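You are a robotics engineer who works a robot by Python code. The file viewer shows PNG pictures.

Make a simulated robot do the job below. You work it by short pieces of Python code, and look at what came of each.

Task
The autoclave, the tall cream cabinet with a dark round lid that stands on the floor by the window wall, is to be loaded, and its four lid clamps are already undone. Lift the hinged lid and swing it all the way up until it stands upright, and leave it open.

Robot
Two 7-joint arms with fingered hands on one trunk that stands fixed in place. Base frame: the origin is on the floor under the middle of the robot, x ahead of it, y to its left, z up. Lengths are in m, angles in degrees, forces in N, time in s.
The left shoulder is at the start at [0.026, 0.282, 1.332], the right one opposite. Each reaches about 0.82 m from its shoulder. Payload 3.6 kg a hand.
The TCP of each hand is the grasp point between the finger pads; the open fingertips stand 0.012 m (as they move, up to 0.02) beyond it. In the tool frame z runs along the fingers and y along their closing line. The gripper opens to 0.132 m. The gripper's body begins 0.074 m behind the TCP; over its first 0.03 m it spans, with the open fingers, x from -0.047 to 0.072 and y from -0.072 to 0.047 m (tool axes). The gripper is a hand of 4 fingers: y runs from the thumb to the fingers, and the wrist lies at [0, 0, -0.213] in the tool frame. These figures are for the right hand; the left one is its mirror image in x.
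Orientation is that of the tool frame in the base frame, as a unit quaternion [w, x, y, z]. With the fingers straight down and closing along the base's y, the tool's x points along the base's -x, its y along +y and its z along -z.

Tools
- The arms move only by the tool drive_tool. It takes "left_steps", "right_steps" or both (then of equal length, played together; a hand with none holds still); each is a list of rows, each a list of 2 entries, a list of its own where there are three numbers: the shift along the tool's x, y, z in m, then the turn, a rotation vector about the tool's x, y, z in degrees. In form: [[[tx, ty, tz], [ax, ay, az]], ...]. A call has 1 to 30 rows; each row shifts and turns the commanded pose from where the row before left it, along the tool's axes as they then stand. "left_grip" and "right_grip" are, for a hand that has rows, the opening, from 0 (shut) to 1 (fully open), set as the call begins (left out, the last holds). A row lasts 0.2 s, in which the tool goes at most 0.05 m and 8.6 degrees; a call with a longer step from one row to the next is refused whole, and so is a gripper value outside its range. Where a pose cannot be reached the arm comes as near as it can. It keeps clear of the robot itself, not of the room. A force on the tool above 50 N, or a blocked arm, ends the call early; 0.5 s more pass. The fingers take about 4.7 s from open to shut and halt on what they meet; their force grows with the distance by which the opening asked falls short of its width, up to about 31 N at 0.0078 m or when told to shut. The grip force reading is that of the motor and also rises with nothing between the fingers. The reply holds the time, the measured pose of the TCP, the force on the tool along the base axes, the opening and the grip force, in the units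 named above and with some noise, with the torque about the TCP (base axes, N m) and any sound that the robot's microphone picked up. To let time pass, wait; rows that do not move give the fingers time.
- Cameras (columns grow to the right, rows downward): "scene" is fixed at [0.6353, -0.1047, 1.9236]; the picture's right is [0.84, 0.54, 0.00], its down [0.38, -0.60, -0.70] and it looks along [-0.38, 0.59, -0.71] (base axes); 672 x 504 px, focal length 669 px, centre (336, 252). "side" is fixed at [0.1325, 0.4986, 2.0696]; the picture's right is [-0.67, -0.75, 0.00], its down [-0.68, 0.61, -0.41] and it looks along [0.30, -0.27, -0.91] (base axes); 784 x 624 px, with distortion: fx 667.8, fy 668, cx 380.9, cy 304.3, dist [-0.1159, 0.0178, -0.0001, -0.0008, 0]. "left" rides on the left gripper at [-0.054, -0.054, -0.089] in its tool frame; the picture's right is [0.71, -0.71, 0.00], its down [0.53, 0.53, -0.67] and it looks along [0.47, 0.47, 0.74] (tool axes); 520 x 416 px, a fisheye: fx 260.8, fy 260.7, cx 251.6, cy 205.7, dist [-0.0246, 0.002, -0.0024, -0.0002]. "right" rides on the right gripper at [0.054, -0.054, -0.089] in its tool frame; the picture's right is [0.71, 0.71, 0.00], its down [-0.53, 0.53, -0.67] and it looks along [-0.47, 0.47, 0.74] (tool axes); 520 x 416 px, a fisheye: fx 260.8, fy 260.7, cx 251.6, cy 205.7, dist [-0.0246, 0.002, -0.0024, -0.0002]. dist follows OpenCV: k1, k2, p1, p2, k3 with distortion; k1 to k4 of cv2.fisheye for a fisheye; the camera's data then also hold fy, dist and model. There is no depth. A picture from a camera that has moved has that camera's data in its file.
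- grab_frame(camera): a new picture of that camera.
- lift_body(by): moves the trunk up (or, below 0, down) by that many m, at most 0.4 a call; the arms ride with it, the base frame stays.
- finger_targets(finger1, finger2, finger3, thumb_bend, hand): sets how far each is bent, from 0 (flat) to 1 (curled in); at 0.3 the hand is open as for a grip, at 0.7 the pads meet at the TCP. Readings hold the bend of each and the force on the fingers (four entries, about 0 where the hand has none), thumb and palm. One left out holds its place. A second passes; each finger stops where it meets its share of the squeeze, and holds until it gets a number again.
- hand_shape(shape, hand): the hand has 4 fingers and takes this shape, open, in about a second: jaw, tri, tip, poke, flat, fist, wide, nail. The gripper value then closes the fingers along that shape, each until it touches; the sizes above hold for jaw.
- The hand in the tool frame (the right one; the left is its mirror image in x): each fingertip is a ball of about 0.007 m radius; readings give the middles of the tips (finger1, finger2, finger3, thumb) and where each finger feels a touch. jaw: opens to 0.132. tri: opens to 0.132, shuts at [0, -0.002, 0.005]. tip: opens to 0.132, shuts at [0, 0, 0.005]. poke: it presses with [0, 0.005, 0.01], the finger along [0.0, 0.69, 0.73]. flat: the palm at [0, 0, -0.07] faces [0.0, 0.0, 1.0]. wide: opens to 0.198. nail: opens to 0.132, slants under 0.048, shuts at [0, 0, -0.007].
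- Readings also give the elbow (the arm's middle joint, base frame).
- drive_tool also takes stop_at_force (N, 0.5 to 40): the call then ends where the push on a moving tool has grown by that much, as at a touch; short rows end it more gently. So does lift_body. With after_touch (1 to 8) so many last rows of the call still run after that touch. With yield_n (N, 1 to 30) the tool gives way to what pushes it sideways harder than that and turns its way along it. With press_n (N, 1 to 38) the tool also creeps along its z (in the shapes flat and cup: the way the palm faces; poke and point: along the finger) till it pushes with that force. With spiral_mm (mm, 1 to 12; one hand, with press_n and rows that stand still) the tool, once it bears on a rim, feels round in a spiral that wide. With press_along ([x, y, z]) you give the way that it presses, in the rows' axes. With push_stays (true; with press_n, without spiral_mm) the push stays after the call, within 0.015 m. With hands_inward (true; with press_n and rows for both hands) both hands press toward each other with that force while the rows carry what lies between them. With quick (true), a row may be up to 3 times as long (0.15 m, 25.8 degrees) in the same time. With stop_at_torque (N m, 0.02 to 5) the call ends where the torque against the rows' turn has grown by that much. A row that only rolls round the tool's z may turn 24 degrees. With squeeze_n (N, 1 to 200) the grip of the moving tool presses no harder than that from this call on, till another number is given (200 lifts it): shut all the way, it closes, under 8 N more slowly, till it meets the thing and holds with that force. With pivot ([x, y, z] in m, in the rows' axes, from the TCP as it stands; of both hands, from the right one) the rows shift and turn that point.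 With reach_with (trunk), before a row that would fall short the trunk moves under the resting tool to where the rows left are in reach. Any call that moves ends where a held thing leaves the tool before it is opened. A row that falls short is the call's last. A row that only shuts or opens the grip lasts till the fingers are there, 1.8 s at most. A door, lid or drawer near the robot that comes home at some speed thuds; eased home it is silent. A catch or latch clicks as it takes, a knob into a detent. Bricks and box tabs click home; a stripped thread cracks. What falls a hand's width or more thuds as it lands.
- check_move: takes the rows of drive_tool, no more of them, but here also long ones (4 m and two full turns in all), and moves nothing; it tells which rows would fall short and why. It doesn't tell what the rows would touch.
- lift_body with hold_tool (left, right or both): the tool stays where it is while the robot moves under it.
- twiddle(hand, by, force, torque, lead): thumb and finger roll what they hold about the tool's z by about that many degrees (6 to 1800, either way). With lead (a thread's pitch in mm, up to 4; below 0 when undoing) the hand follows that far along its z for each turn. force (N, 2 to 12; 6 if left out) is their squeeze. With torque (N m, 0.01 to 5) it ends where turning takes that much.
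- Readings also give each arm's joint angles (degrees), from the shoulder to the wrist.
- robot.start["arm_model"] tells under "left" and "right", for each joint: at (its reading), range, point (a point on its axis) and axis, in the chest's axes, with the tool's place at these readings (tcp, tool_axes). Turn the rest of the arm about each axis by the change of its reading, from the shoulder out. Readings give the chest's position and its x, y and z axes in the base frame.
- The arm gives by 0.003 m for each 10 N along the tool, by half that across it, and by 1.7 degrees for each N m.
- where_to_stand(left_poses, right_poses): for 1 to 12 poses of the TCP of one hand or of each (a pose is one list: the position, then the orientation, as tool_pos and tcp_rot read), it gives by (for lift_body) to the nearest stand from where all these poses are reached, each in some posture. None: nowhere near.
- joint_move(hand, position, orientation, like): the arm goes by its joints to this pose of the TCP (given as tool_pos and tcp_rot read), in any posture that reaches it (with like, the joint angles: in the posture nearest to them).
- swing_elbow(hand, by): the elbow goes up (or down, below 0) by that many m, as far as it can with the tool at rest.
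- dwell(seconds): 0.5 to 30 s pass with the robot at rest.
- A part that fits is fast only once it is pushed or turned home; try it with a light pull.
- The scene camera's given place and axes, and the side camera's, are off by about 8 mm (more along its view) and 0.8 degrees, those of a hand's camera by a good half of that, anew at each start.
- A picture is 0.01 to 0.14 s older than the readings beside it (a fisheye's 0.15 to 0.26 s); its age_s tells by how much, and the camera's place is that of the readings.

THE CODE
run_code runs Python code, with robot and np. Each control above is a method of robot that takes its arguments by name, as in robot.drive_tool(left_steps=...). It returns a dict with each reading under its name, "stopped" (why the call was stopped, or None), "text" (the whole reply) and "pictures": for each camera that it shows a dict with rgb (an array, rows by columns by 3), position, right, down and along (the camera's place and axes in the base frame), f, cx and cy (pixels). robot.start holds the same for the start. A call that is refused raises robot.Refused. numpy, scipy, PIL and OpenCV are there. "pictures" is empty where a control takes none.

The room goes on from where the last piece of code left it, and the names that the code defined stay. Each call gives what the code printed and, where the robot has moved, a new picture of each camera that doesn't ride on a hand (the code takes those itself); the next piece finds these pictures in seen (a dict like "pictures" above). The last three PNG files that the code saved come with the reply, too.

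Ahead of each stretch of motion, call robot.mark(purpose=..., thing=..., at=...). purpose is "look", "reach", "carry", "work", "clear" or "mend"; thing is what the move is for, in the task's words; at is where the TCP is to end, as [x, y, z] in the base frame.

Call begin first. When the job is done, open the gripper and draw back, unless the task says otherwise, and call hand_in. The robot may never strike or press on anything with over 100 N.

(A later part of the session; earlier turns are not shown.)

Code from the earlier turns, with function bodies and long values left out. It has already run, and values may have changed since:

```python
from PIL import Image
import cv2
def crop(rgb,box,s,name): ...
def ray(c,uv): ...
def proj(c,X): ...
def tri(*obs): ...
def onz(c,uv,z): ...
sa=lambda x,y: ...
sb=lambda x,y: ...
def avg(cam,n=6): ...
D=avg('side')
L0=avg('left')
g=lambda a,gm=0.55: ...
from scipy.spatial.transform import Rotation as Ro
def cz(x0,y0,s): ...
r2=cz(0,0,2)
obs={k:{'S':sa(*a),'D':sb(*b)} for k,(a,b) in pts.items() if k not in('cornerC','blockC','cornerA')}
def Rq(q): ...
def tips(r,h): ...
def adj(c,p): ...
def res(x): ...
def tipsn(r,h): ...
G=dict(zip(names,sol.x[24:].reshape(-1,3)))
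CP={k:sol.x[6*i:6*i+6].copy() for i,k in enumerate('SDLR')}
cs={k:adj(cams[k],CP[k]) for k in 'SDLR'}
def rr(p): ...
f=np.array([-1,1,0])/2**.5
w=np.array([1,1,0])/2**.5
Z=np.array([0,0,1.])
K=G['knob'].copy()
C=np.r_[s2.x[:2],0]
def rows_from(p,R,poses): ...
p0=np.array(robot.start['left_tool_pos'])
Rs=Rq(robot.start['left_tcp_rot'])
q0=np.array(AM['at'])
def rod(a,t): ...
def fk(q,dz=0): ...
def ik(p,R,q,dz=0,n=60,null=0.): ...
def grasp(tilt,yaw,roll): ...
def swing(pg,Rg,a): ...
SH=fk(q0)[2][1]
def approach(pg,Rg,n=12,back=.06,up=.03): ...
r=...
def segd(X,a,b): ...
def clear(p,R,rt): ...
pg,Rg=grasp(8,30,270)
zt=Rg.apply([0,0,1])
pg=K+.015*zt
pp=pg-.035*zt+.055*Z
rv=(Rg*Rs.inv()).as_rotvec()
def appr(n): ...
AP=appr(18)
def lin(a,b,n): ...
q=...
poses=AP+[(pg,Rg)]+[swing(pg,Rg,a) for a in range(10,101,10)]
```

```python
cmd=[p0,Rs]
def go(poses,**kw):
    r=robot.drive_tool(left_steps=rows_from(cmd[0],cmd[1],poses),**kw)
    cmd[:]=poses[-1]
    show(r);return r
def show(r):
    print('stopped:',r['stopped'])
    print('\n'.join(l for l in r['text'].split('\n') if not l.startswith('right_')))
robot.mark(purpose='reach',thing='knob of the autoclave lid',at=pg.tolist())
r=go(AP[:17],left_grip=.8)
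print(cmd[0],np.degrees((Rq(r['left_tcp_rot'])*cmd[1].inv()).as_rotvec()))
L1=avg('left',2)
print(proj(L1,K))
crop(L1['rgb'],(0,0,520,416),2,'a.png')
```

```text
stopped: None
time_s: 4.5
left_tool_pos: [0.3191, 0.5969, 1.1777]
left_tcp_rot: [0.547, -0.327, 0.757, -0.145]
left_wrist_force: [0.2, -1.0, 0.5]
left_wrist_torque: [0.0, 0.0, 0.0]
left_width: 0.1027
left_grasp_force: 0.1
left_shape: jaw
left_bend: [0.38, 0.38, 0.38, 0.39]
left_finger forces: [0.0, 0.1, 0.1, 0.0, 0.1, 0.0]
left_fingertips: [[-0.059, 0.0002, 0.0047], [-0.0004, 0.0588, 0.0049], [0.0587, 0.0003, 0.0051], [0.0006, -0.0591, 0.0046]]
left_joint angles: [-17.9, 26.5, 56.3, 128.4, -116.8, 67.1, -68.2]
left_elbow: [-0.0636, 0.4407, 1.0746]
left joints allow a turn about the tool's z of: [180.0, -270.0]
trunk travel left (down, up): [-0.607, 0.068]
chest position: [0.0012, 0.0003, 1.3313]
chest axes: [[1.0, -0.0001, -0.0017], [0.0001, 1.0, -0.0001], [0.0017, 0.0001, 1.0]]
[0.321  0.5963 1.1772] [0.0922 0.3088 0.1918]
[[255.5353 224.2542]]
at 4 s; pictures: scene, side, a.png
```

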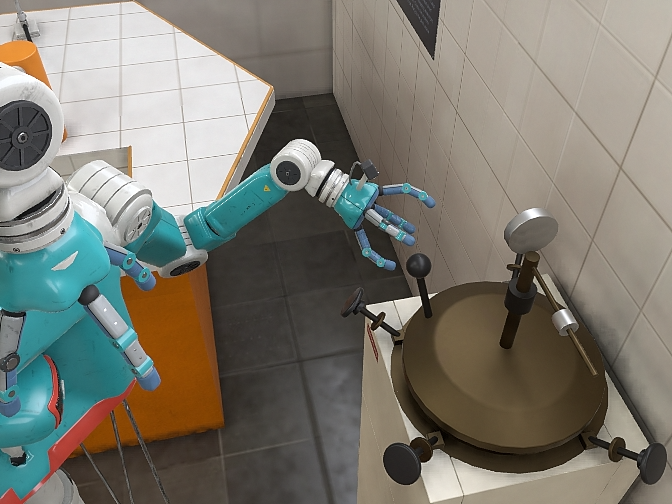

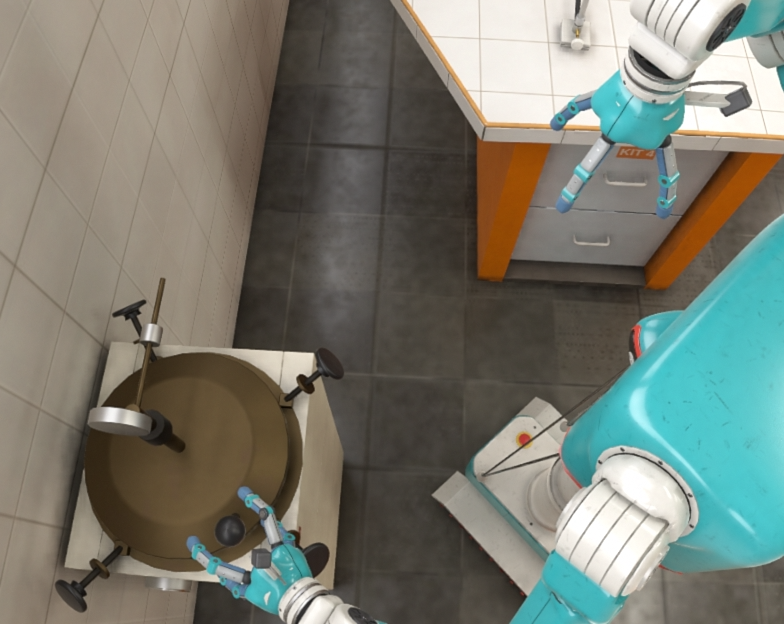

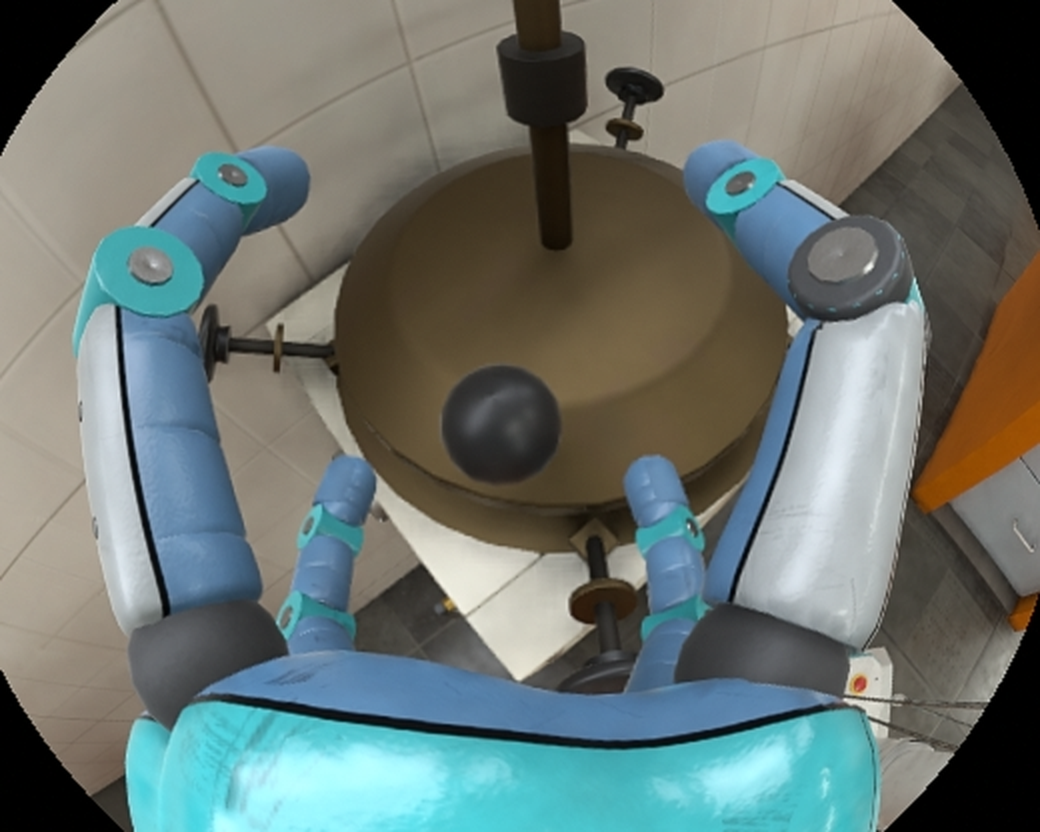

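```python
def Mc(c): return np.stack([c['right'],c['down'],c['along']],1)
def adjL(c,p=None):
    p=CP['L'] if p is None else p
    T=Mc(c)@Mc(L0).T;return adj(c,np.r_[T@p[:3],T@p[3:]])
L1c=adjL(L1)
print(proj(L1c,K),r2(501,424))
print(tri((L1c,r2(501,424)),(cs['S'],obs['knob']['S']),(cs['D'],obs['knob']['D']),(cs['L'],obs['knob']['L'])))
o,d=ray(L1c,r2(501,424));a=np.arccos(ray(L1c,r2(441.5,424))[1]@ray(L1c,r2(561,424))[1])/2
print(o+d*.021/np.sin(a))
T=tips(r,'left');print(proj(L1c,T)*2);print(proj(cs['S'],T),proj(cs['D'],T))
for n in('stem base','blockA','clampC'):print(n,proj(L1c,G[n])*2)
def mark_im(c,cc,X,box,s,name):
    im=np.array(Image.fromarray(c['rgb']).crop(box).resize(((box[2]-box[0])*s,(box[3]-box[1])*s),Image.LANCZOS))
    for u in proj(cc,X): cv2.circle(im,(int((u[0]-box[0]+.5)*s),int((u[1]-box[1]+.5)*s)),3,(255,0,0),-1)
    Image.fromarray(im).save(name)
mark_im(seen['scene'],cs['S'],np.vstack([T,K]),(340,160,460,290),7,'a.png')
mark_im(seen['side'],cs['D'],np.vstack([T,K]),(170,470,300,600),7,'b.png')
```

```text
[[252.995  218.3299]] (250.25, 211.75)
(array([0.3403, 0.6039, 1.1027]), [0.0036399467940342713, 0.0009879551511981402, 0.0015244540887676078, 0.0013874729657976403])
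[0.342  0.6055 1.1063]
[[262.8839 197.8241]
 [343.6438 485.6323]
 [640.8196 485.7848]
 [712.1743 191.8949]]
[[431.2047 201.3675]
 [412.063  226.7716]
 [392.6236 262.7284]
 [410.9041 238.9653]] [[190.3914 542.6964]
 [216.4219 567.9699]
 [262.3703 522.065 ]
 [241.1427 493.7045]]
stem base [[556.5679 251.6744]]
blockA [[596.6978 546.138 ]]
clampC [[633.6725  89.37  ]]
at 4 s; pictures: a.png, b.png
```

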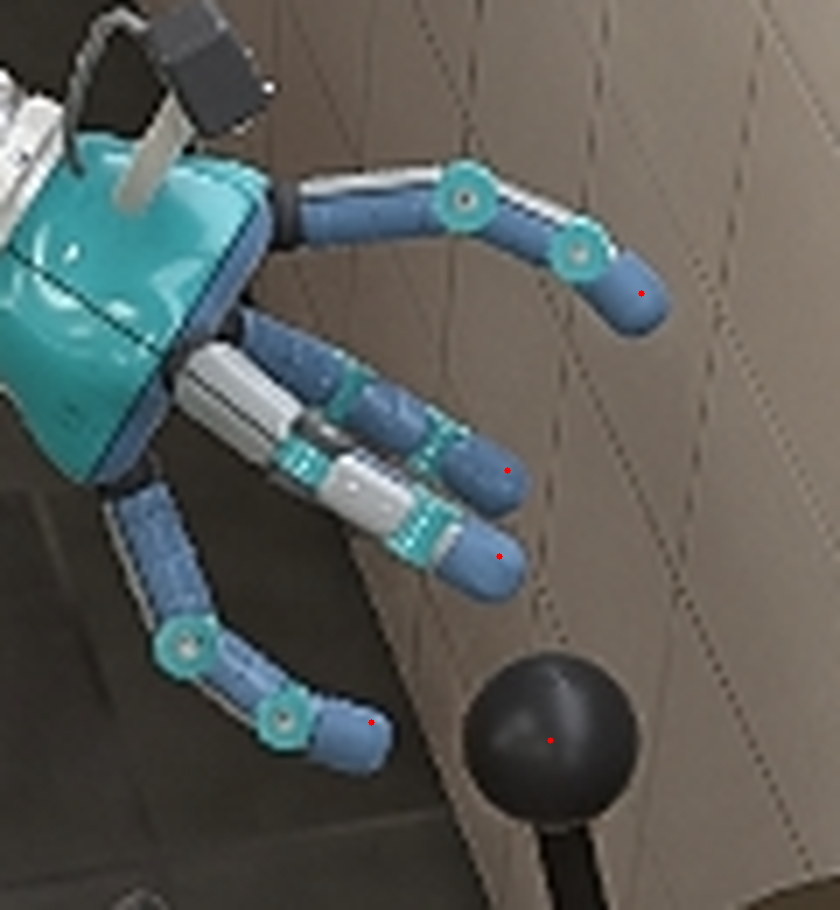

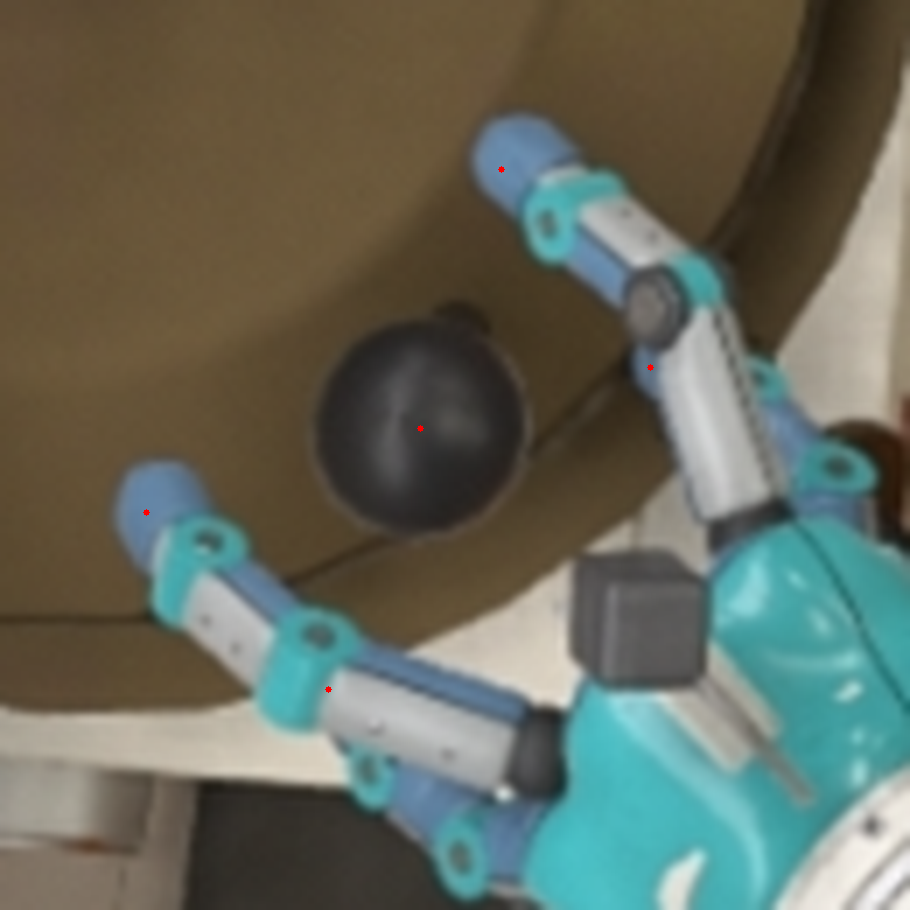

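```python
dK=np.array([.342,.606,1.1052])-K;K=K+dK;C=C+dK*[1,1,0];H=C-.175*f+.972*Z
pg=K+.016*zt
a=cmd[0].copy();c1=pg-.032*zt+.012*Z;rr_=(Rg*cmd[1].inv()).as_rotvec();Ra=cmd[1]
poses=[((1-s)**2*a+2*s*(1-s)*c1+s*s*pg,Ro.from_rotvec(rr_*s)*Ra) for s in np.linspace(0,1,8)[1:]]
print([clear(p,R,.055)['ball'] for p,R in poses])
r=go(poses,left_grip=.74)
L2=avg('left',1);print(proj(adjL(L2),K)*2)
crop(L2['rgb'],(0,0,520,416),2,'a.png')
if r['stopped'] is None and np.linalg.norm(r['left_wrist_force'])<3:
    r=go([(pg,Rg)]*2,left_grip=0)
    L3=avg('left',1);crop(L3['rgb'],(0,0,520,416),2,'b.png')
```

```text
[np.float64(0.02), np.float64(0.014), np.float64(0.012), np.float64(0.014), np.float64(0.016), np.float64(0.017), np.float64(0.018)]
stopped: None
time_s: 6.4
left_tool_pos: [0.3564, 0.6105, 1.1035]
left_tcp_rot: [0.633, -0.376, 0.656, -0.169]
left_wrist_force: [0.5, -0.8, -0.5]
left_wrist_torque: [0.02, 0.0, 0.05]
left_width: 0.0968
left_grasp_force: 0.1
left_shape: jaw
left_bend: [0.41, 0.4, 0.4, 0.41]
left_finger forces: [0.0, 0.1, 0.1, 0.0, 0.1, 0.1]
left_fingertips: [[-0.0548, -0.0002, 0.0047], [0.0002, 0.0556, 0.0054], [0.0549, -0.0003, 0.0044], [0.0005, -0.0554, 0.0055]]
left_joint angles: [-11.9, 9.8, 50.9, 117.0, -117.7, 45.9, -85.2]
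left_elbow: [-0.0303, 0.3564, 1.0324]
left joints allow a turn about the tool's z of: [160.0, -320.0]
trunk travel left (down, up): [-0.607, 0.068]
chest position: [0.0012, 0.0003, 1.3313]
chest axes: [[1.0, -0.0001, -0.0017], [0.0001, 1.0, -0.0001], [0.0017, 0.0001, 1.0]]
[[486.3153 436.5397]]
stopped: None
time_s: 10.7
left_tool_pos: [0.3669, 0.6122, 1.1013]
left_tcp_rot: [0.632, -0.375, 0.657, -0.17]
left_wrist_force: [20.9, 4.8, -0.1]
left_mean force: [3.7, 1.14, 0.05]
left_wrist_torque: [0.02, 0.02, -0.03]
left_width: 0.0178
left_grasp_force: 31.0
left_shape: jaw
left_bend: [0.73, 0.72, 0.73, 0.66]
left_finger forces: [3.3, 25.2, 26.1, 0.0, 8.3, 0.1]
left_fingertips: [[-0.0036, 0.0004, 0.0], [-0.0002, 0.0078, 0.0008], [0.0048, -0.0004, -0.0013], [0.0002, -0.007, 0.0001]]
left_touch: [[-0.0177, 0.0011, -0.0151], [-0.0002, 0.008, -0.0033], [0.0038, 0.0002, -0.0021], [0.0, -0.0146, -0.016]]
left_joint angles: [-10.8, 10.3, 50.5, 116.1, -118.3, 45.8, -85.0]
left_elbow: [-0.0244, 0.3607, 1.0332]
left joints allow a turn about the tool's z of: [160.0, -320.0]
trunk travel left (down, up): [-0.607, 0.068]
chest position: [0.0045, 0.0009, 1.3304]
chest axes: [[1.0, 0.0, -0.0051], [0.0, 1.0, -0.0008], [0.0051, 0.0008, 1.0]]
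at 11 s; pictures: scene, side, a.png, b.png
```

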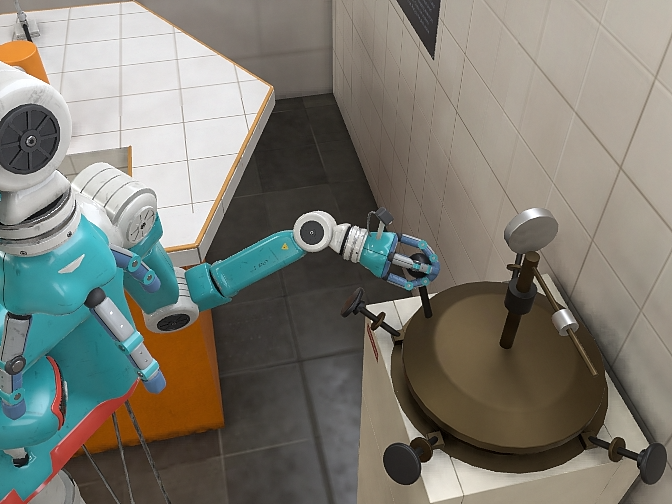

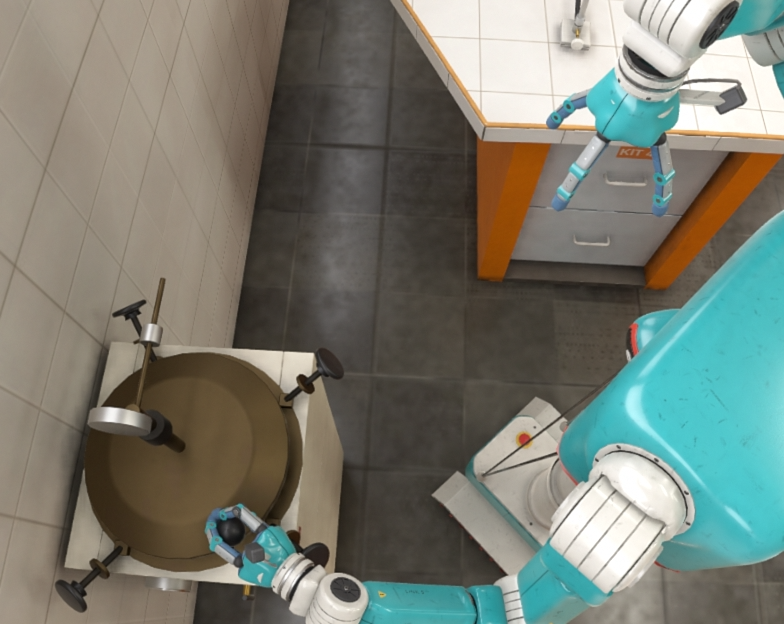

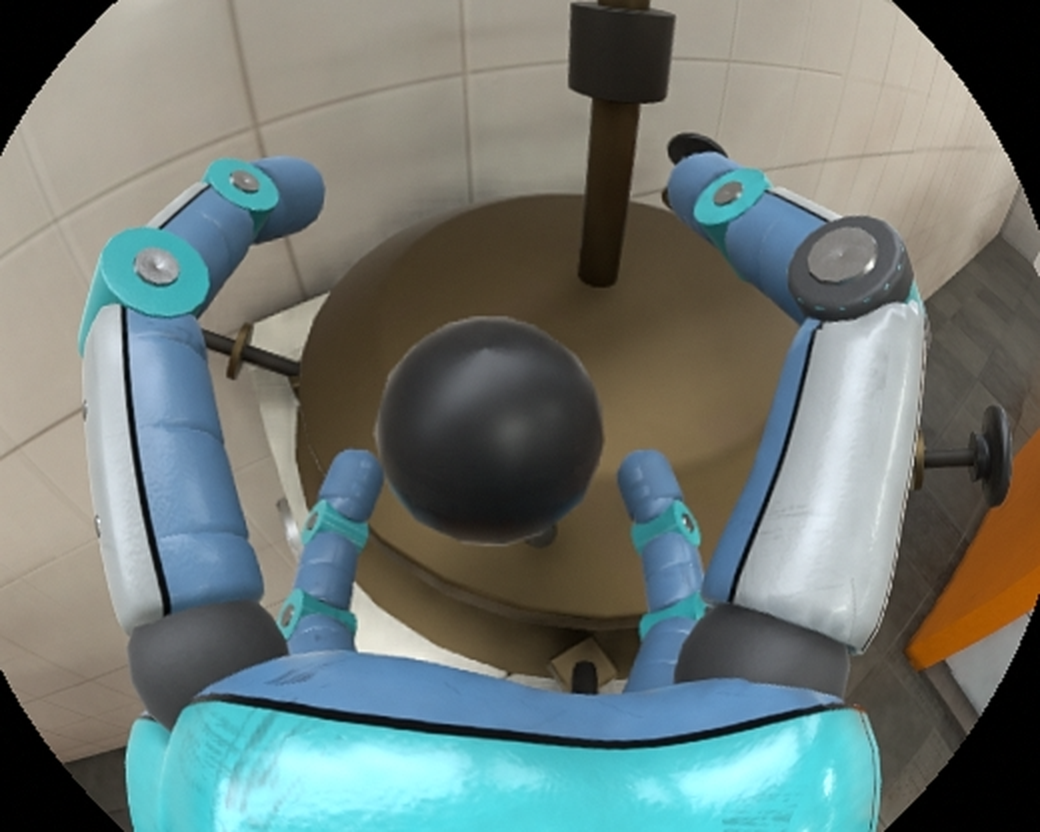

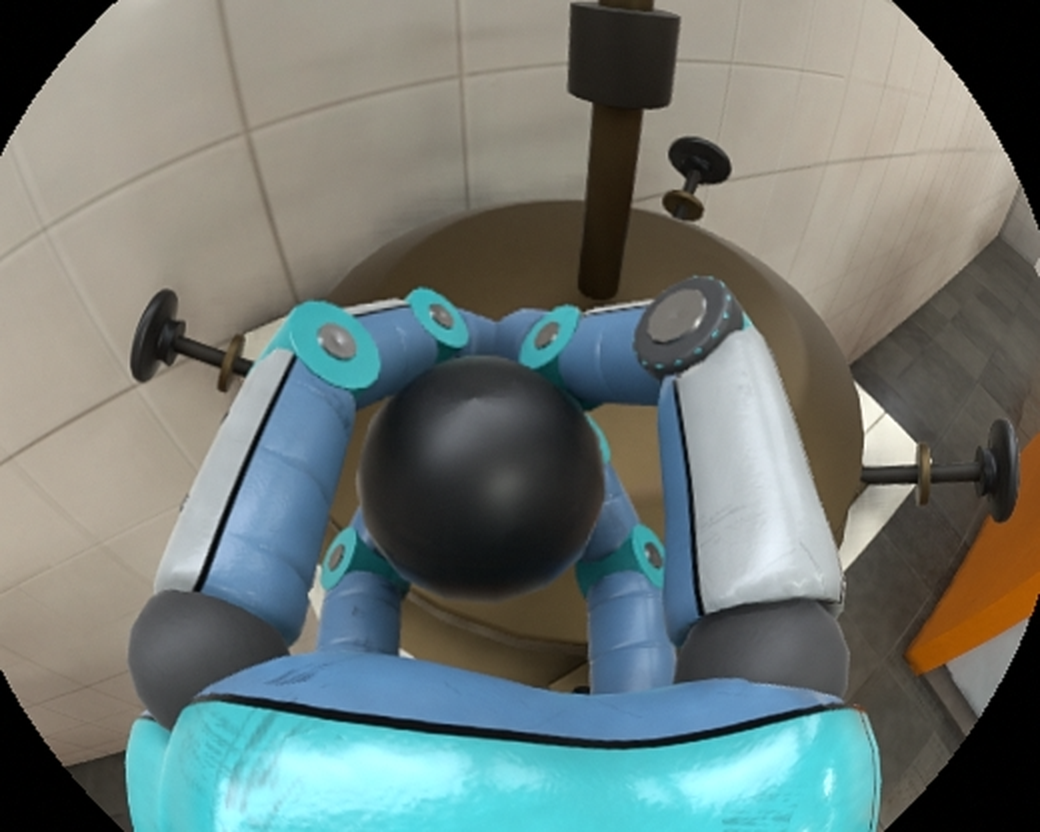

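```python
pg2=pg+.010*zt
robot.mark(purpose='work',thing='autoclave lid',at=swing(pg2,Rg,90)[0].tolist())
poses=[swing(pg+.010*zt*s,Rg,a) for s,a in((.7,1),(1,3),(1,5.5),(1,8))]
r=go(poses,stop_at_force=35)
print(cmd[0],np.degrees((Rq(r['left_tcp_rot'])*cmd[1].inv()).as_rotvec()))
L4=avg('left',1);crop(L4['rgb'],(0,0,520,416),2,'a.png')
```

```text
stopped: stopped in row 3 (left hand): the held thing left the tool; the commanded pose is now the measured one
time_s: 12.7
left_tool_pos: [0.3733, 0.6127, 1.1081]
left_tcp_rot: [0.621, -0.367, 0.677, -0.145]
left_wrist_force: [2.9, 6.2, -7.2]
left_wrist_torque: [0.05, -0.2, -0.13]
left_width: 0.0175
left_grasp_force: 31.1
left_shape: jaw
left_bend: [0.73, 0.72, 0.73, 0.66]
left_finger forces: [0.0, 11.9, 5.7, 0.0, 0.0, 0.0]
left_fingertips: [[-0.0027, 0.0, 0.0004], [0.0005, 0.0071, -0.0006], [0.0048, -0.0004, -0.0013], [0.0003, -0.0059, 0.0]]
left_touch: [-, [0.0009, 0.0274, -0.0208], [0.0245, 0.0013, -0.0212], -]
left_joint angles: [-9.5, 12.0, 49.6, 117.1, -124.9, 48.2, -81.4]
left_elbow: [-0.0146, 0.3685, 1.0339]
left joints allow a turn about the tool's z of: [160.0, -320.0]
trunk travel left (down, up): [-0.608, 0.068]
chest position: [0.0021, 0.0005, 1.3306]
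chest axes: [[1.0, 0.0, -0.0026], [0.0, 1.0, -0.0015], [0.0026, 0.0015, 1.0]]
stopped in row 3 (left hand): the held thing left the tool; the commanded pose is now the measured one
[0.3817 0.5979 1.1411] [-3.1539 -2.048  -0.0972]
at 14 s; pictures: scene, side, a.png
```

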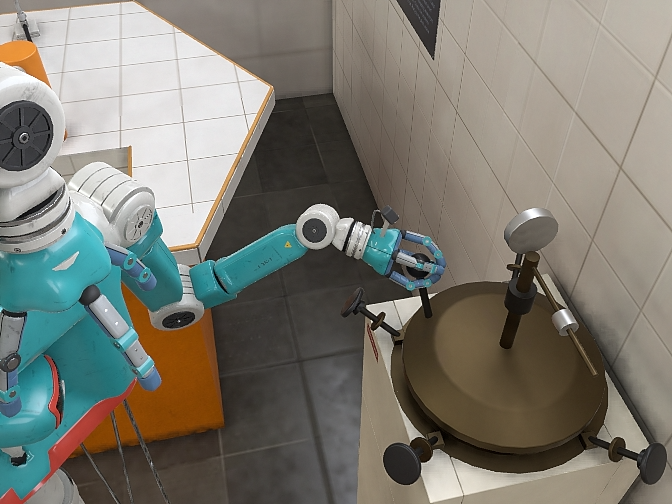

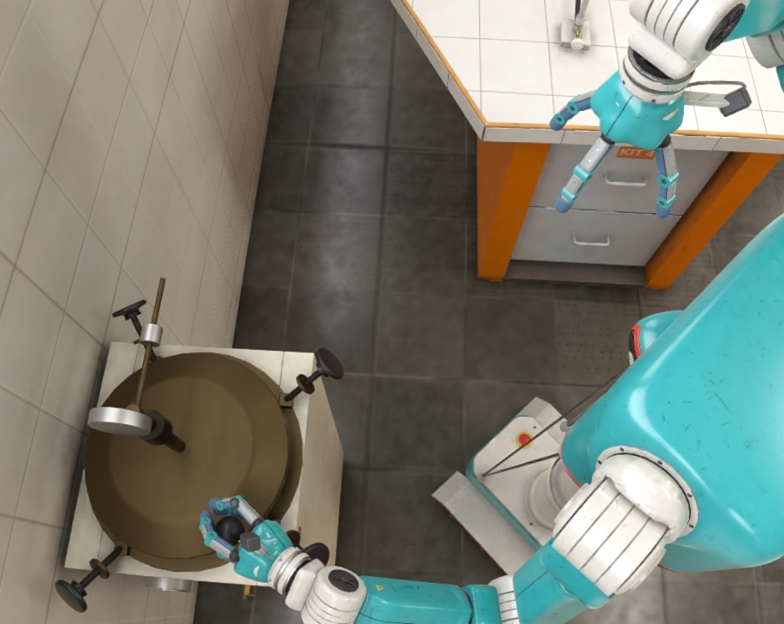

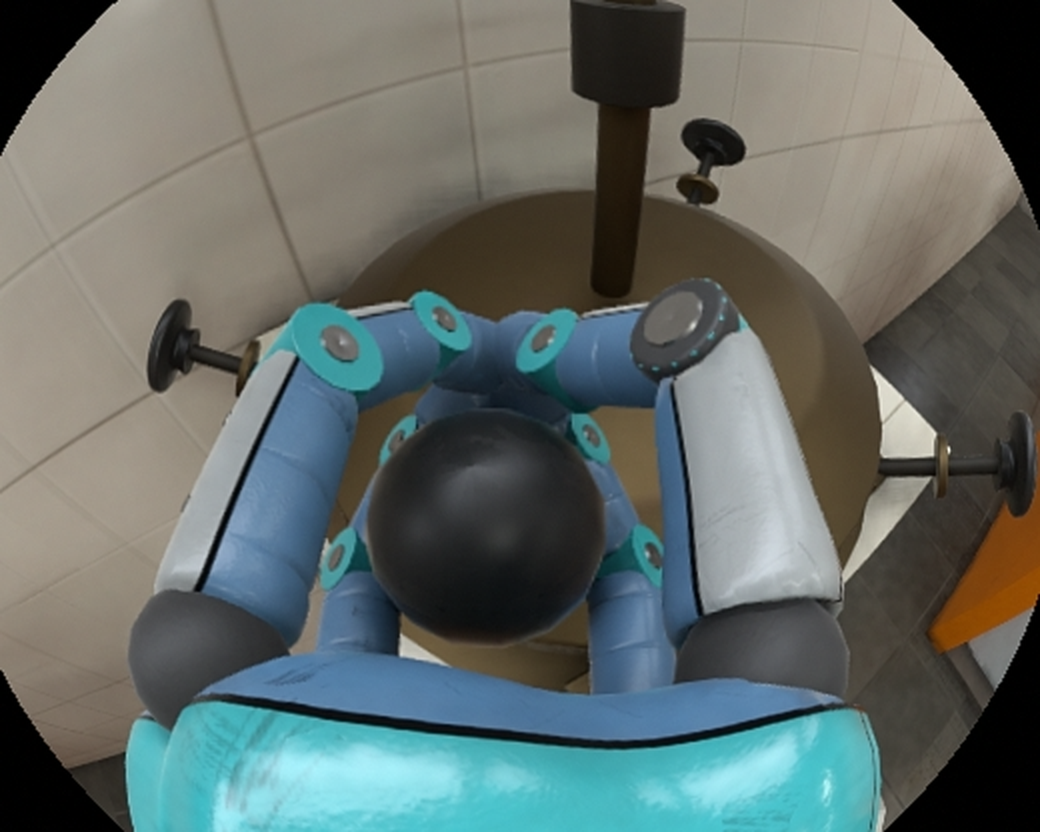

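```python
def meas(r): return np.array(r['left_tool_pos']),Rq(r['left_tcp_rot'])
pm,Rm=meas(r);cmd[:]=[pm,Rm]
print('ball in tool',Rm.inv().apply(K-pm),'force in tool',Rm.inv().apply(r['left_wrist_force']))
c=adjL(L4)
def tray(uv):
    o,d=ray(c,r2(*uv));return Rm.inv().apply(o-pm),Rm.inv().apply(d)
for n,uv,axis,val in(('f2 knuckle',(336,558),0,-.008),('f2 distal',(395,442),0,-.007),('f3 knuckle',(654,555),1,-.008),('f3 distal',(593,437),1,-.007),('f1 knuckle',(339,343),1,-.008),('f1 distal',(443,320),1,-.007)):
    o,d=tray(uv);print(n,o+d*(val-o[axis])/d[axis])
o,d=tray((485,527));a=np.arccos(tray((367,527))[1]@tray((604,527))[1])/2;print('ball',o+d*.021/np.sin(a))
print('stem dir',Rm.inv().apply((G['knobbase']-G['knob'])/np.linalg.norm(G['knobbase']-G['knob'])))
tv=np.cross(w,K-H);tv/=np.linalg.norm(tv);print('load dir',Rm.inv().apply(-tv))
crop(g(seen['scene']['rgb'],.7),(360,210,470,330),8,'a.png')
crop(g(seen['side']['rgb'],.7),(180,480,300,600),8,'b.png')
crop(g(L4['rgb'],.7),(130,130,370,350),4,'c.png')
```

```text
ball in tool [ 0.0054  0.0072 -0.0309] force in tool [1.2095 8.0464 5.6994]
f2 knuckle [-0.008   0.0372 -0.031 ]
f2 distal [-0.007   0.0234 -0.0066]
f3 knuckle [ 0.0378 -0.008  -0.0296]
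f3 distal [ 0.0228 -0.007  -0.0055]
f1 knuckle [-0.0352 -0.008  -0.0299]
f1 distal [-0.0193 -0.007  -0.0061]
ball [ 0.0056  0.0075 -0.0301]
stem dir [0.7608 0.4631 0.4546]
load dir [ 0.4709  0.8819 -0.0232]
at 14 s; pictures: a.png, b.png, c.png
```

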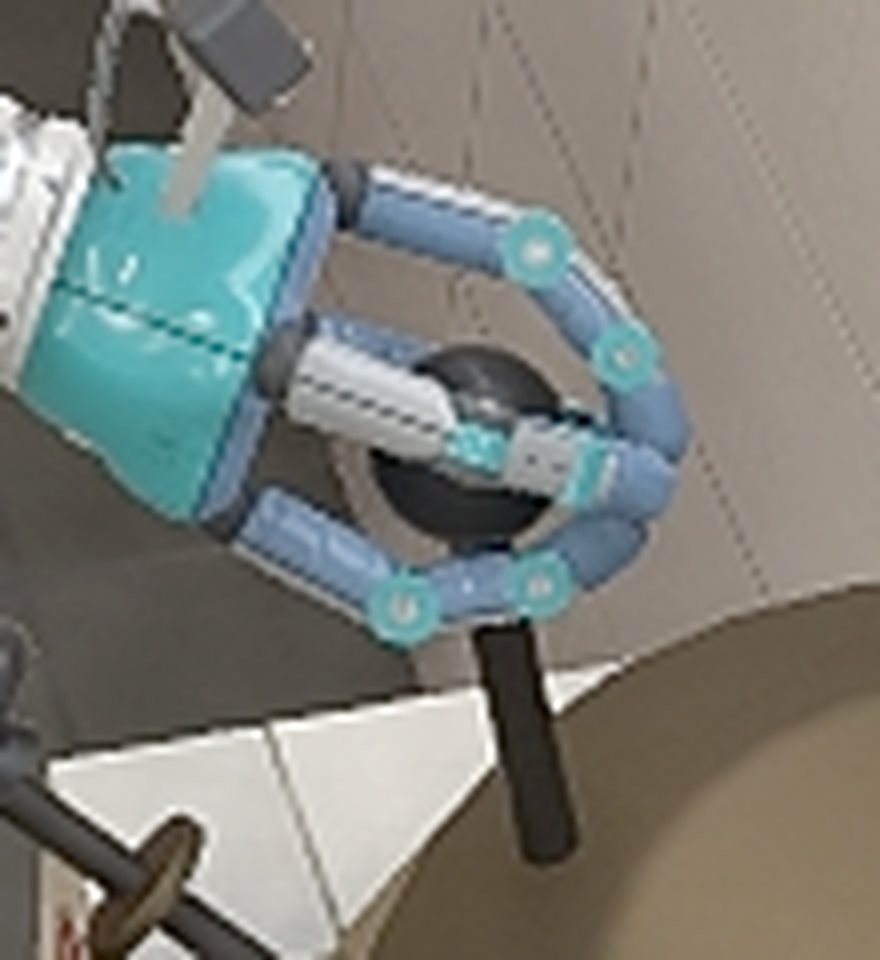

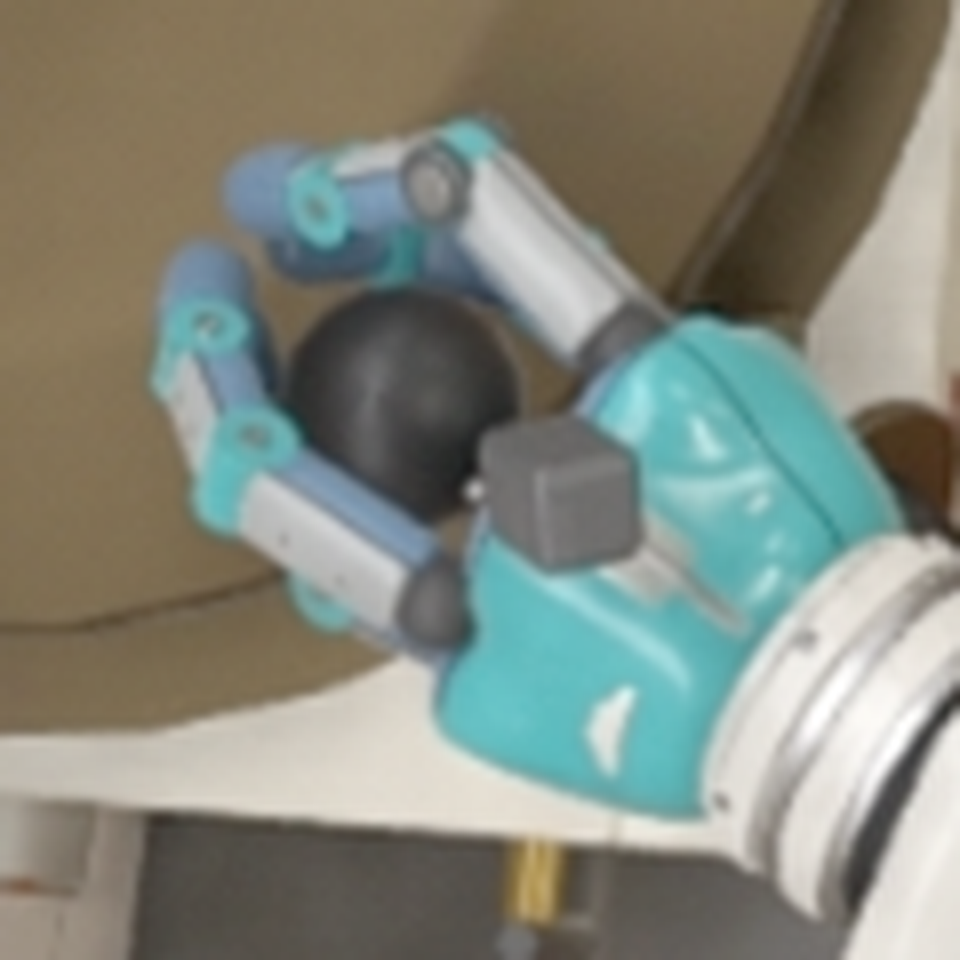

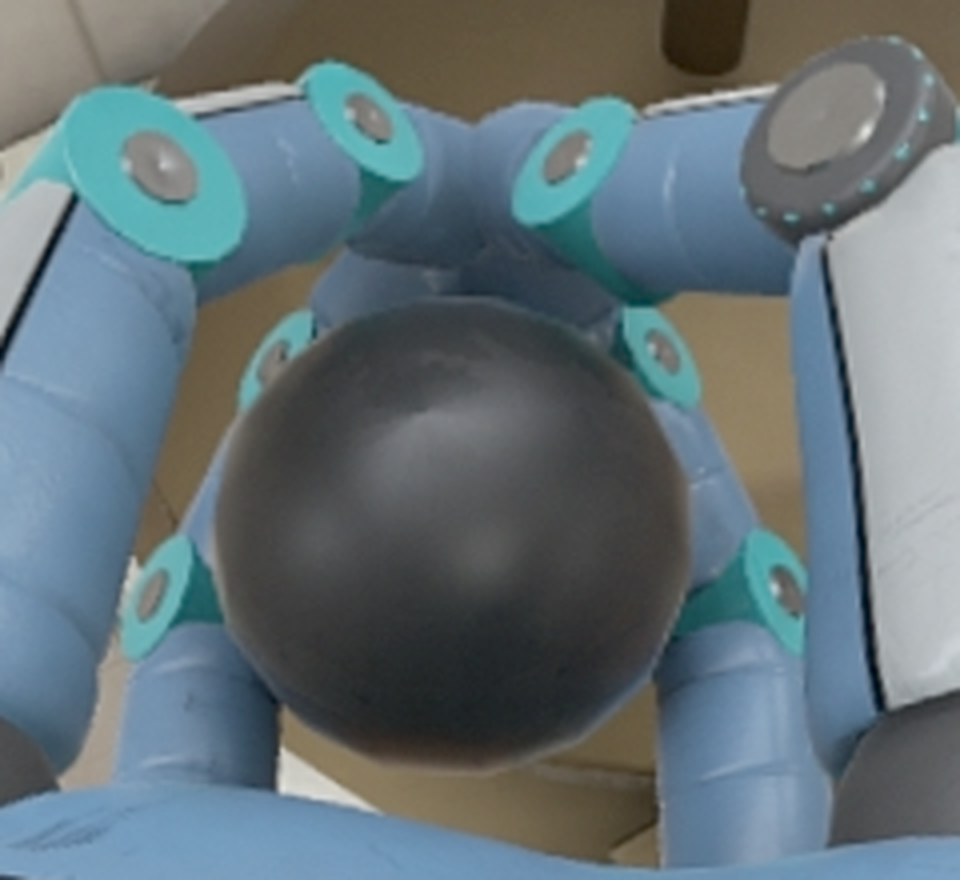

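```python
def est_cmd(r):
    pm,Rm=meas(r);Ft=Rm.inv().apply(r['left_wrist_force'])
    return [pm-Rm.apply(Ft*[.00025,.00025,.0005]),Rm]
cmd[:]=est_cmd(r)
b=np.array([.004,.006,-.029]);ten=.004
def pose(a,lag=0.):
    Rr=Ro.from_rotvec(w*np.radians(a));R=Ro.from_rotvec(w*np.radians(a-lag))*Rg
    return H+Rr.apply(K-H)-R.apply(b+[0,0,ten]),R
print(cmd[0],pose(0,-4)[0])
r=go([pose(2,-2.5),pose(4.5,-1),pose(7,.5),pose(10,2)],stop_at_force=30)
print(cmd[0],est_cmd(r)[0],np.degrees((Rq(r['left_tcp_rot'])*cmd[1].inv()).as_rotvec()))
L5=avg('left',1);crop(L5['rgb'],(0,0,520,416),2,'a.png')
```

```text
[0.3712 0.6108 1.1102] [0.3674 0.6111 1.1078]
stopped: None
time_s: 18.3
left_tool_pos: [0.3866, 0.5902, 1.1591]
left_tcp_rot: [0.618, -0.354, 0.692, -0.115]
left_wrist_force: [0.1, -0.3, 0.5]
left_wrist_torque: [-0.01, -0.04, 0.02]
left_width: 0.0195
left_grasp_force: 0.0
left_shape: jaw
left_bend: [0.69, 0.67, 0.68, 0.63]
left_finger forces: [0.0, 0.1, 0.0, 0.1, 0.0, 0.1]
left_fingertips: [[-0.0097, 0.0008, 0.0043], [0.0, 0.0135, 0.0042], [0.0115, -0.0002, 0.0044], [0.0001, -0.0153, 0.0043]]
left_joint angles: [-5.3, 14.2, 48.4, 125.8, -136.8, 57.4, -71.3]
left_elbow: [0.0083, 0.3827, 1.0368]
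left joints allow a turn about the tool's z of: [160.0, -310.0]
trunk travel left (down, up): [-0.608, 0.068]
chest position: [0.0021, -0.0004, 1.3309]
chest axes: [[1.0, 0.0, -0.0017], [0.0, 1.0, -0.0002], [0.0017, 0.0002, 1.0]]
[0.3871 0.5914 1.1579] [0.3866 0.5903 1.159 ] [0.2301 0.29   0.3527]
at 19 s; pictures: scene, side, a.png
```

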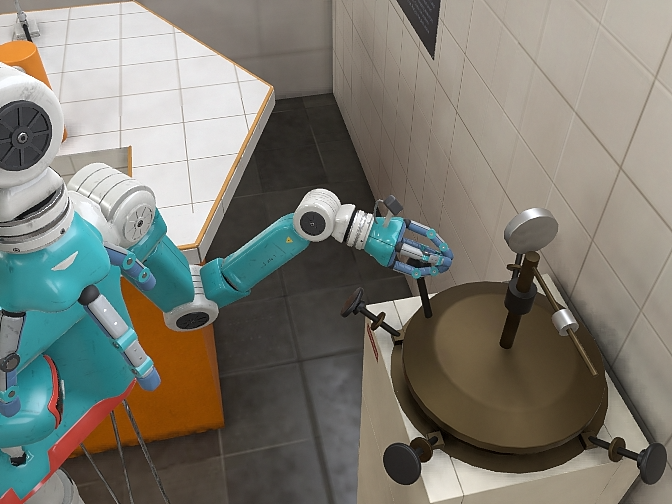

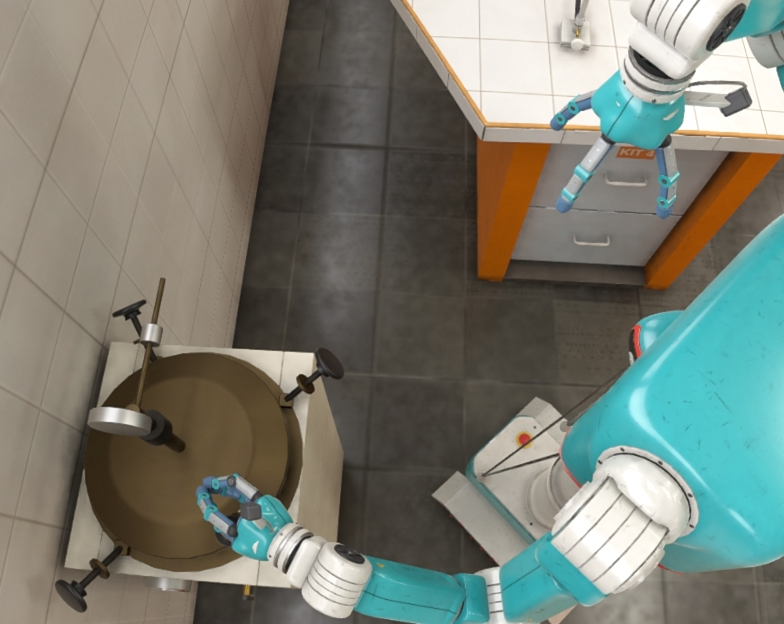

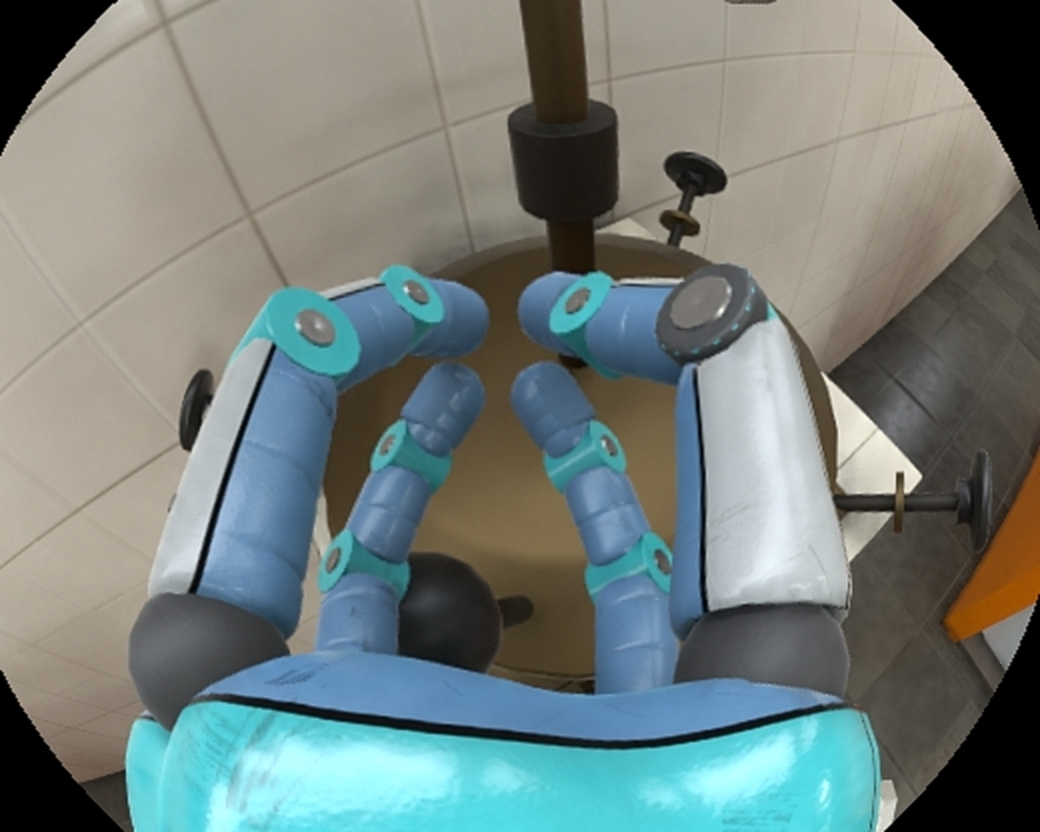

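```python
pm,Rm=meas(r);cmd[:]=[pm,Rm]
print('ball in tool',Rm.inv().apply(K-pm))
print('lid change',np.abs(seen['side']['rgb'][270:480,80:200].astype(float)-D['rgb'][270:480,80:200]).mean())
KB=G['knobbase']+dK
def fclear(p,R,rt):
    s=(rt-.012)/(.059-.012)
    ch=np.array([[.037,-.076],[.040+.020*s,-.031-.005*s],[.027+.035*s,-.005-.005*s],[rt,.005]])
    out=[]
    for Xs,rad in(([K],.021),([K+(KB-K)*t for t in np.linspace(.15,.7,12)],.0065)):
        d=9
        for X in Xs:
            x=R.inv().apply(X-p)
            for u in([1,0],[-1,0],[0,1],[0,-1]):
                pp_=[np.r_[c_[0]*np.array(u),c_[1]] for c_ in ch]
                d=min(d,*[segd(x,pp_[i],pp_[i+1])-.0075-rad for i in range(3)])
        out.append(round(float(d),4))
    return out
pg3=K+.0005*zt
side=np.cross(Z,zt);side/=np.linalg.norm(side);upv=np.cross(zt,side)
print('rel',[(pm-K)@v for v in(zt,side,upv)])
c1=K+.0*zt-.005*side+.088*upv;c2=K-.035*zt+.045*upv
rr_=(Rg*Rm.inv()).as_rotvec();n=13
poses=[((1-s)**3*pm+3*s*(1-s)**2*c1+3*s*s*(1-s)*c2+s**3*pg3,Ro.from_rotvec(rr_*min(1,s*1.5))*Rm) for s in np.linspace(0,1,n+1)[1:]]
print(fclear(pm,Rm,.013))
for i,(p,R) in enumerate(poses):
    print([round((p-K)@v,3) for v in(zt,side,upv)],[fclear(p,R,min(.05,.013+.0028*(i+1+k))) for k in(-1,1.3)])
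print(fclear(pg3,Rg,.028))
```

```text
ball in tool [ 0.0311  0.0591 -0.0261]
lid change 1.2380952380952381
rel [np.float64(0.031231067638822718), np.float64(-0.02674925777059497), np.float64(0.05876314851045296)]
[0.0081, 0.0384]
[np.float64(0.024), np.float64(-0.022), np.float64(0.064)] [[0.0144, 0.045], [0.0132, 0.0435]]
[np.float64(0.017), np.float64(-0.018), np.float64(0.067)] [[0.0181, 0.0486], [0.0167, 0.0469]]
[np.float64(0.01), np.float64(-0.014), np.float64(0.068)] [[0.0196, 0.05], [0.0181, 0.0481]]
[np.float64(0.003), np.float64(-0.011), np.float64(0.067)] [[0.019, 0.0493], [0.0174, 0.0476]]
[np.float64(-0.002), np.float64(-0.008), np.float64(0.064)] [[0.017, 0.0474], [0.0159, 0.0461]]
[np.float64(-0.007), np.float64(-0.006), np.float64(0.06)] [[0.0141, 0.0445], [0.0128, 0.0428]]
[np.float64(-0.011), np.float64(-0.004), np.float64(0.054)] [[0.0096, 0.0399], [0.0084, 0.038]]
[np.float64(-0.013), np.float64(-0.003), np.float64(0.047)] [[0.0043, 0.0335], [0.0044, 0.0324]]
[np.float64(-0.014), np.float64(-0.002), np.float64(0.039)] [[0.0002, 0.027], [0.0023, 0.027]]
[np.float64(-0.014), np.float64(-0.001), np.float64(0.03)] [[-0.0009, 0.0207], [0.0034, 0.0222]]
[np.float64(-0.011), np.float64(-0.0), np.float64(0.02)] [[0.002, 0.0164], [0.0077, 0.02]]
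[np.float64(-0.006), np.float64(-0.0), np.float64(0.01)] [[0.0087, 0.0156], [0.0148, 0.0197]]
[np.float64(0.001), np.float64(-0.0), np.float64(0.0)] [[0.0184, 0.0149], [0.0218, 0.0171]]
[0.0, 0.0027]
at 19 s; pictures: none, as the robot has not moved
```

```python
c1=K-.005*zt-.005*side+.082*upv;c2=K-.045*zt+.04*upv;n=18
poses=[((1-s)**3*pm+3*s*(1-s)**2*c1+3*s*s*(1-s)*c2+s**3*pg3,Ro.from_rotvec(rr_*min(1,s*1.5))*Rm) for s in np.linspace(0,1,n+1)[1:]]
cl=[min(fclear(p,R,min(.056,.013+.0028*(i+1+k)))[0] for k in(-1.5,1.3)) for i,(p,R) in enumerate(poses)]
print(cl)
if min(cl)>.005:
    robot.mark(purpose='mend',thing='knob of the autoclave lid',at=pg3.tolist())
    r=go(poses,left_grip=.74)
    pm,Rm=meas(r);print('ball in tool',Rm.inv().apply(K-pm))
    L6=avg('left',1);crop(L6['rgb'],(0,0,520,416),2,'a.png');print(proj(adjL(L6),K)*2)
```

```text
[0.0109, 0.0132, 0.0145, 0.0147, 0.0143, 0.0136, 0.012, 0.0098, 0.0081, 0.0062, 0.0046, 0.0041, 0.0053, 0.0079, 0.0118, 0.017, 0.023, 0.0278]
at 19 s; pictures: none, as the robot has not moved
```

```python
c2=K-.056*zt+.04*upv
poses=[((1-s)**3*pm+3*s*(1-s)**2*c1+3*s*s*(1-s)*c2+s**3*pg3,Ro.from_rotvec(rr_*min(1,s*1.5))*Rm) for s in np.linspace(0,1,n+1)[1:]]
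cl=[min(fclear(p,R,min(.056,.013+.0028*(i+1+k)))[0] for k in(-1.5,1.3)) for i,(p,R) in enumerate(poses)]
print(cl)
if min(cl)>.005:
    robot.mark(purpose='mend',thing='knob of the autoclave lid',at=pg3.tolist())
    r=go(poses,left_grip=.74)
    pm,Rm=meas(r);print('ball in tool',Rm.inv().apply(K-pm))
    L6=avg('left',1);crop(L6['rgb'],(0,0,520,416),2,'a.png');print(proj(adjL(L6),K)*2)
```

```text
[0.0109, 0.0133, 0.0146, 0.0148, 0.0146, 0.014, 0.0124, 0.0107, 0.0095, 0.0081, 0.007, 0.0066, 0.0076, 0.0097, 0.013, 0.0175, 0.023, 0.0278]
stopped: None
time_s: 23.1
left_tool_pos: [0.3436, 0.607, 1.1048]
left_tcp_rot: [0.634, -0.379, 0.653, -0.169]
left_wrist_force: [-0.5, -0.1, 0.0]
left_wrist_torque: [-0.01, 0.01, 0.0]
left_width: 0.0962
left_grasp_force: 0.1
left_shape: jaw
left_bend: [0.41, 0.4, 0.41, 0.41]
left_finger forces: [0.1, 0.1, 0.0, 0.0, 0.0, 0.0]
left_fingertips: [[-0.0553, -0.0001, 0.0049], [0.0011, 0.0558, 0.0053], [0.0541, 0.0006, 0.0055], [0.0001, -0.0557, 0.0057]]
left_joint angles: [-13.0, 8.2, 52.2, 119.0, -117.0, 46.8, -85.2]
left_elbow: [-0.0384, 0.3477, 1.0317]
left joints allow a turn about the tool's z of: [160.0, -320.0]
trunk travel left (down, up): [-0.608, 0.068]
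chest position: [0.0022, -0.0004, 1.331]
chest axes: [[1.0, 0.0, -0.0018], [0.0, 1.0, -0.0002], [0.0018, 0.0002, 1.0]]
ball in tool [ 0.0003 -0.0005 -0.0018]
[[487.701  387.0153]]
at 23 s; pictures: scene, side, a.png
```

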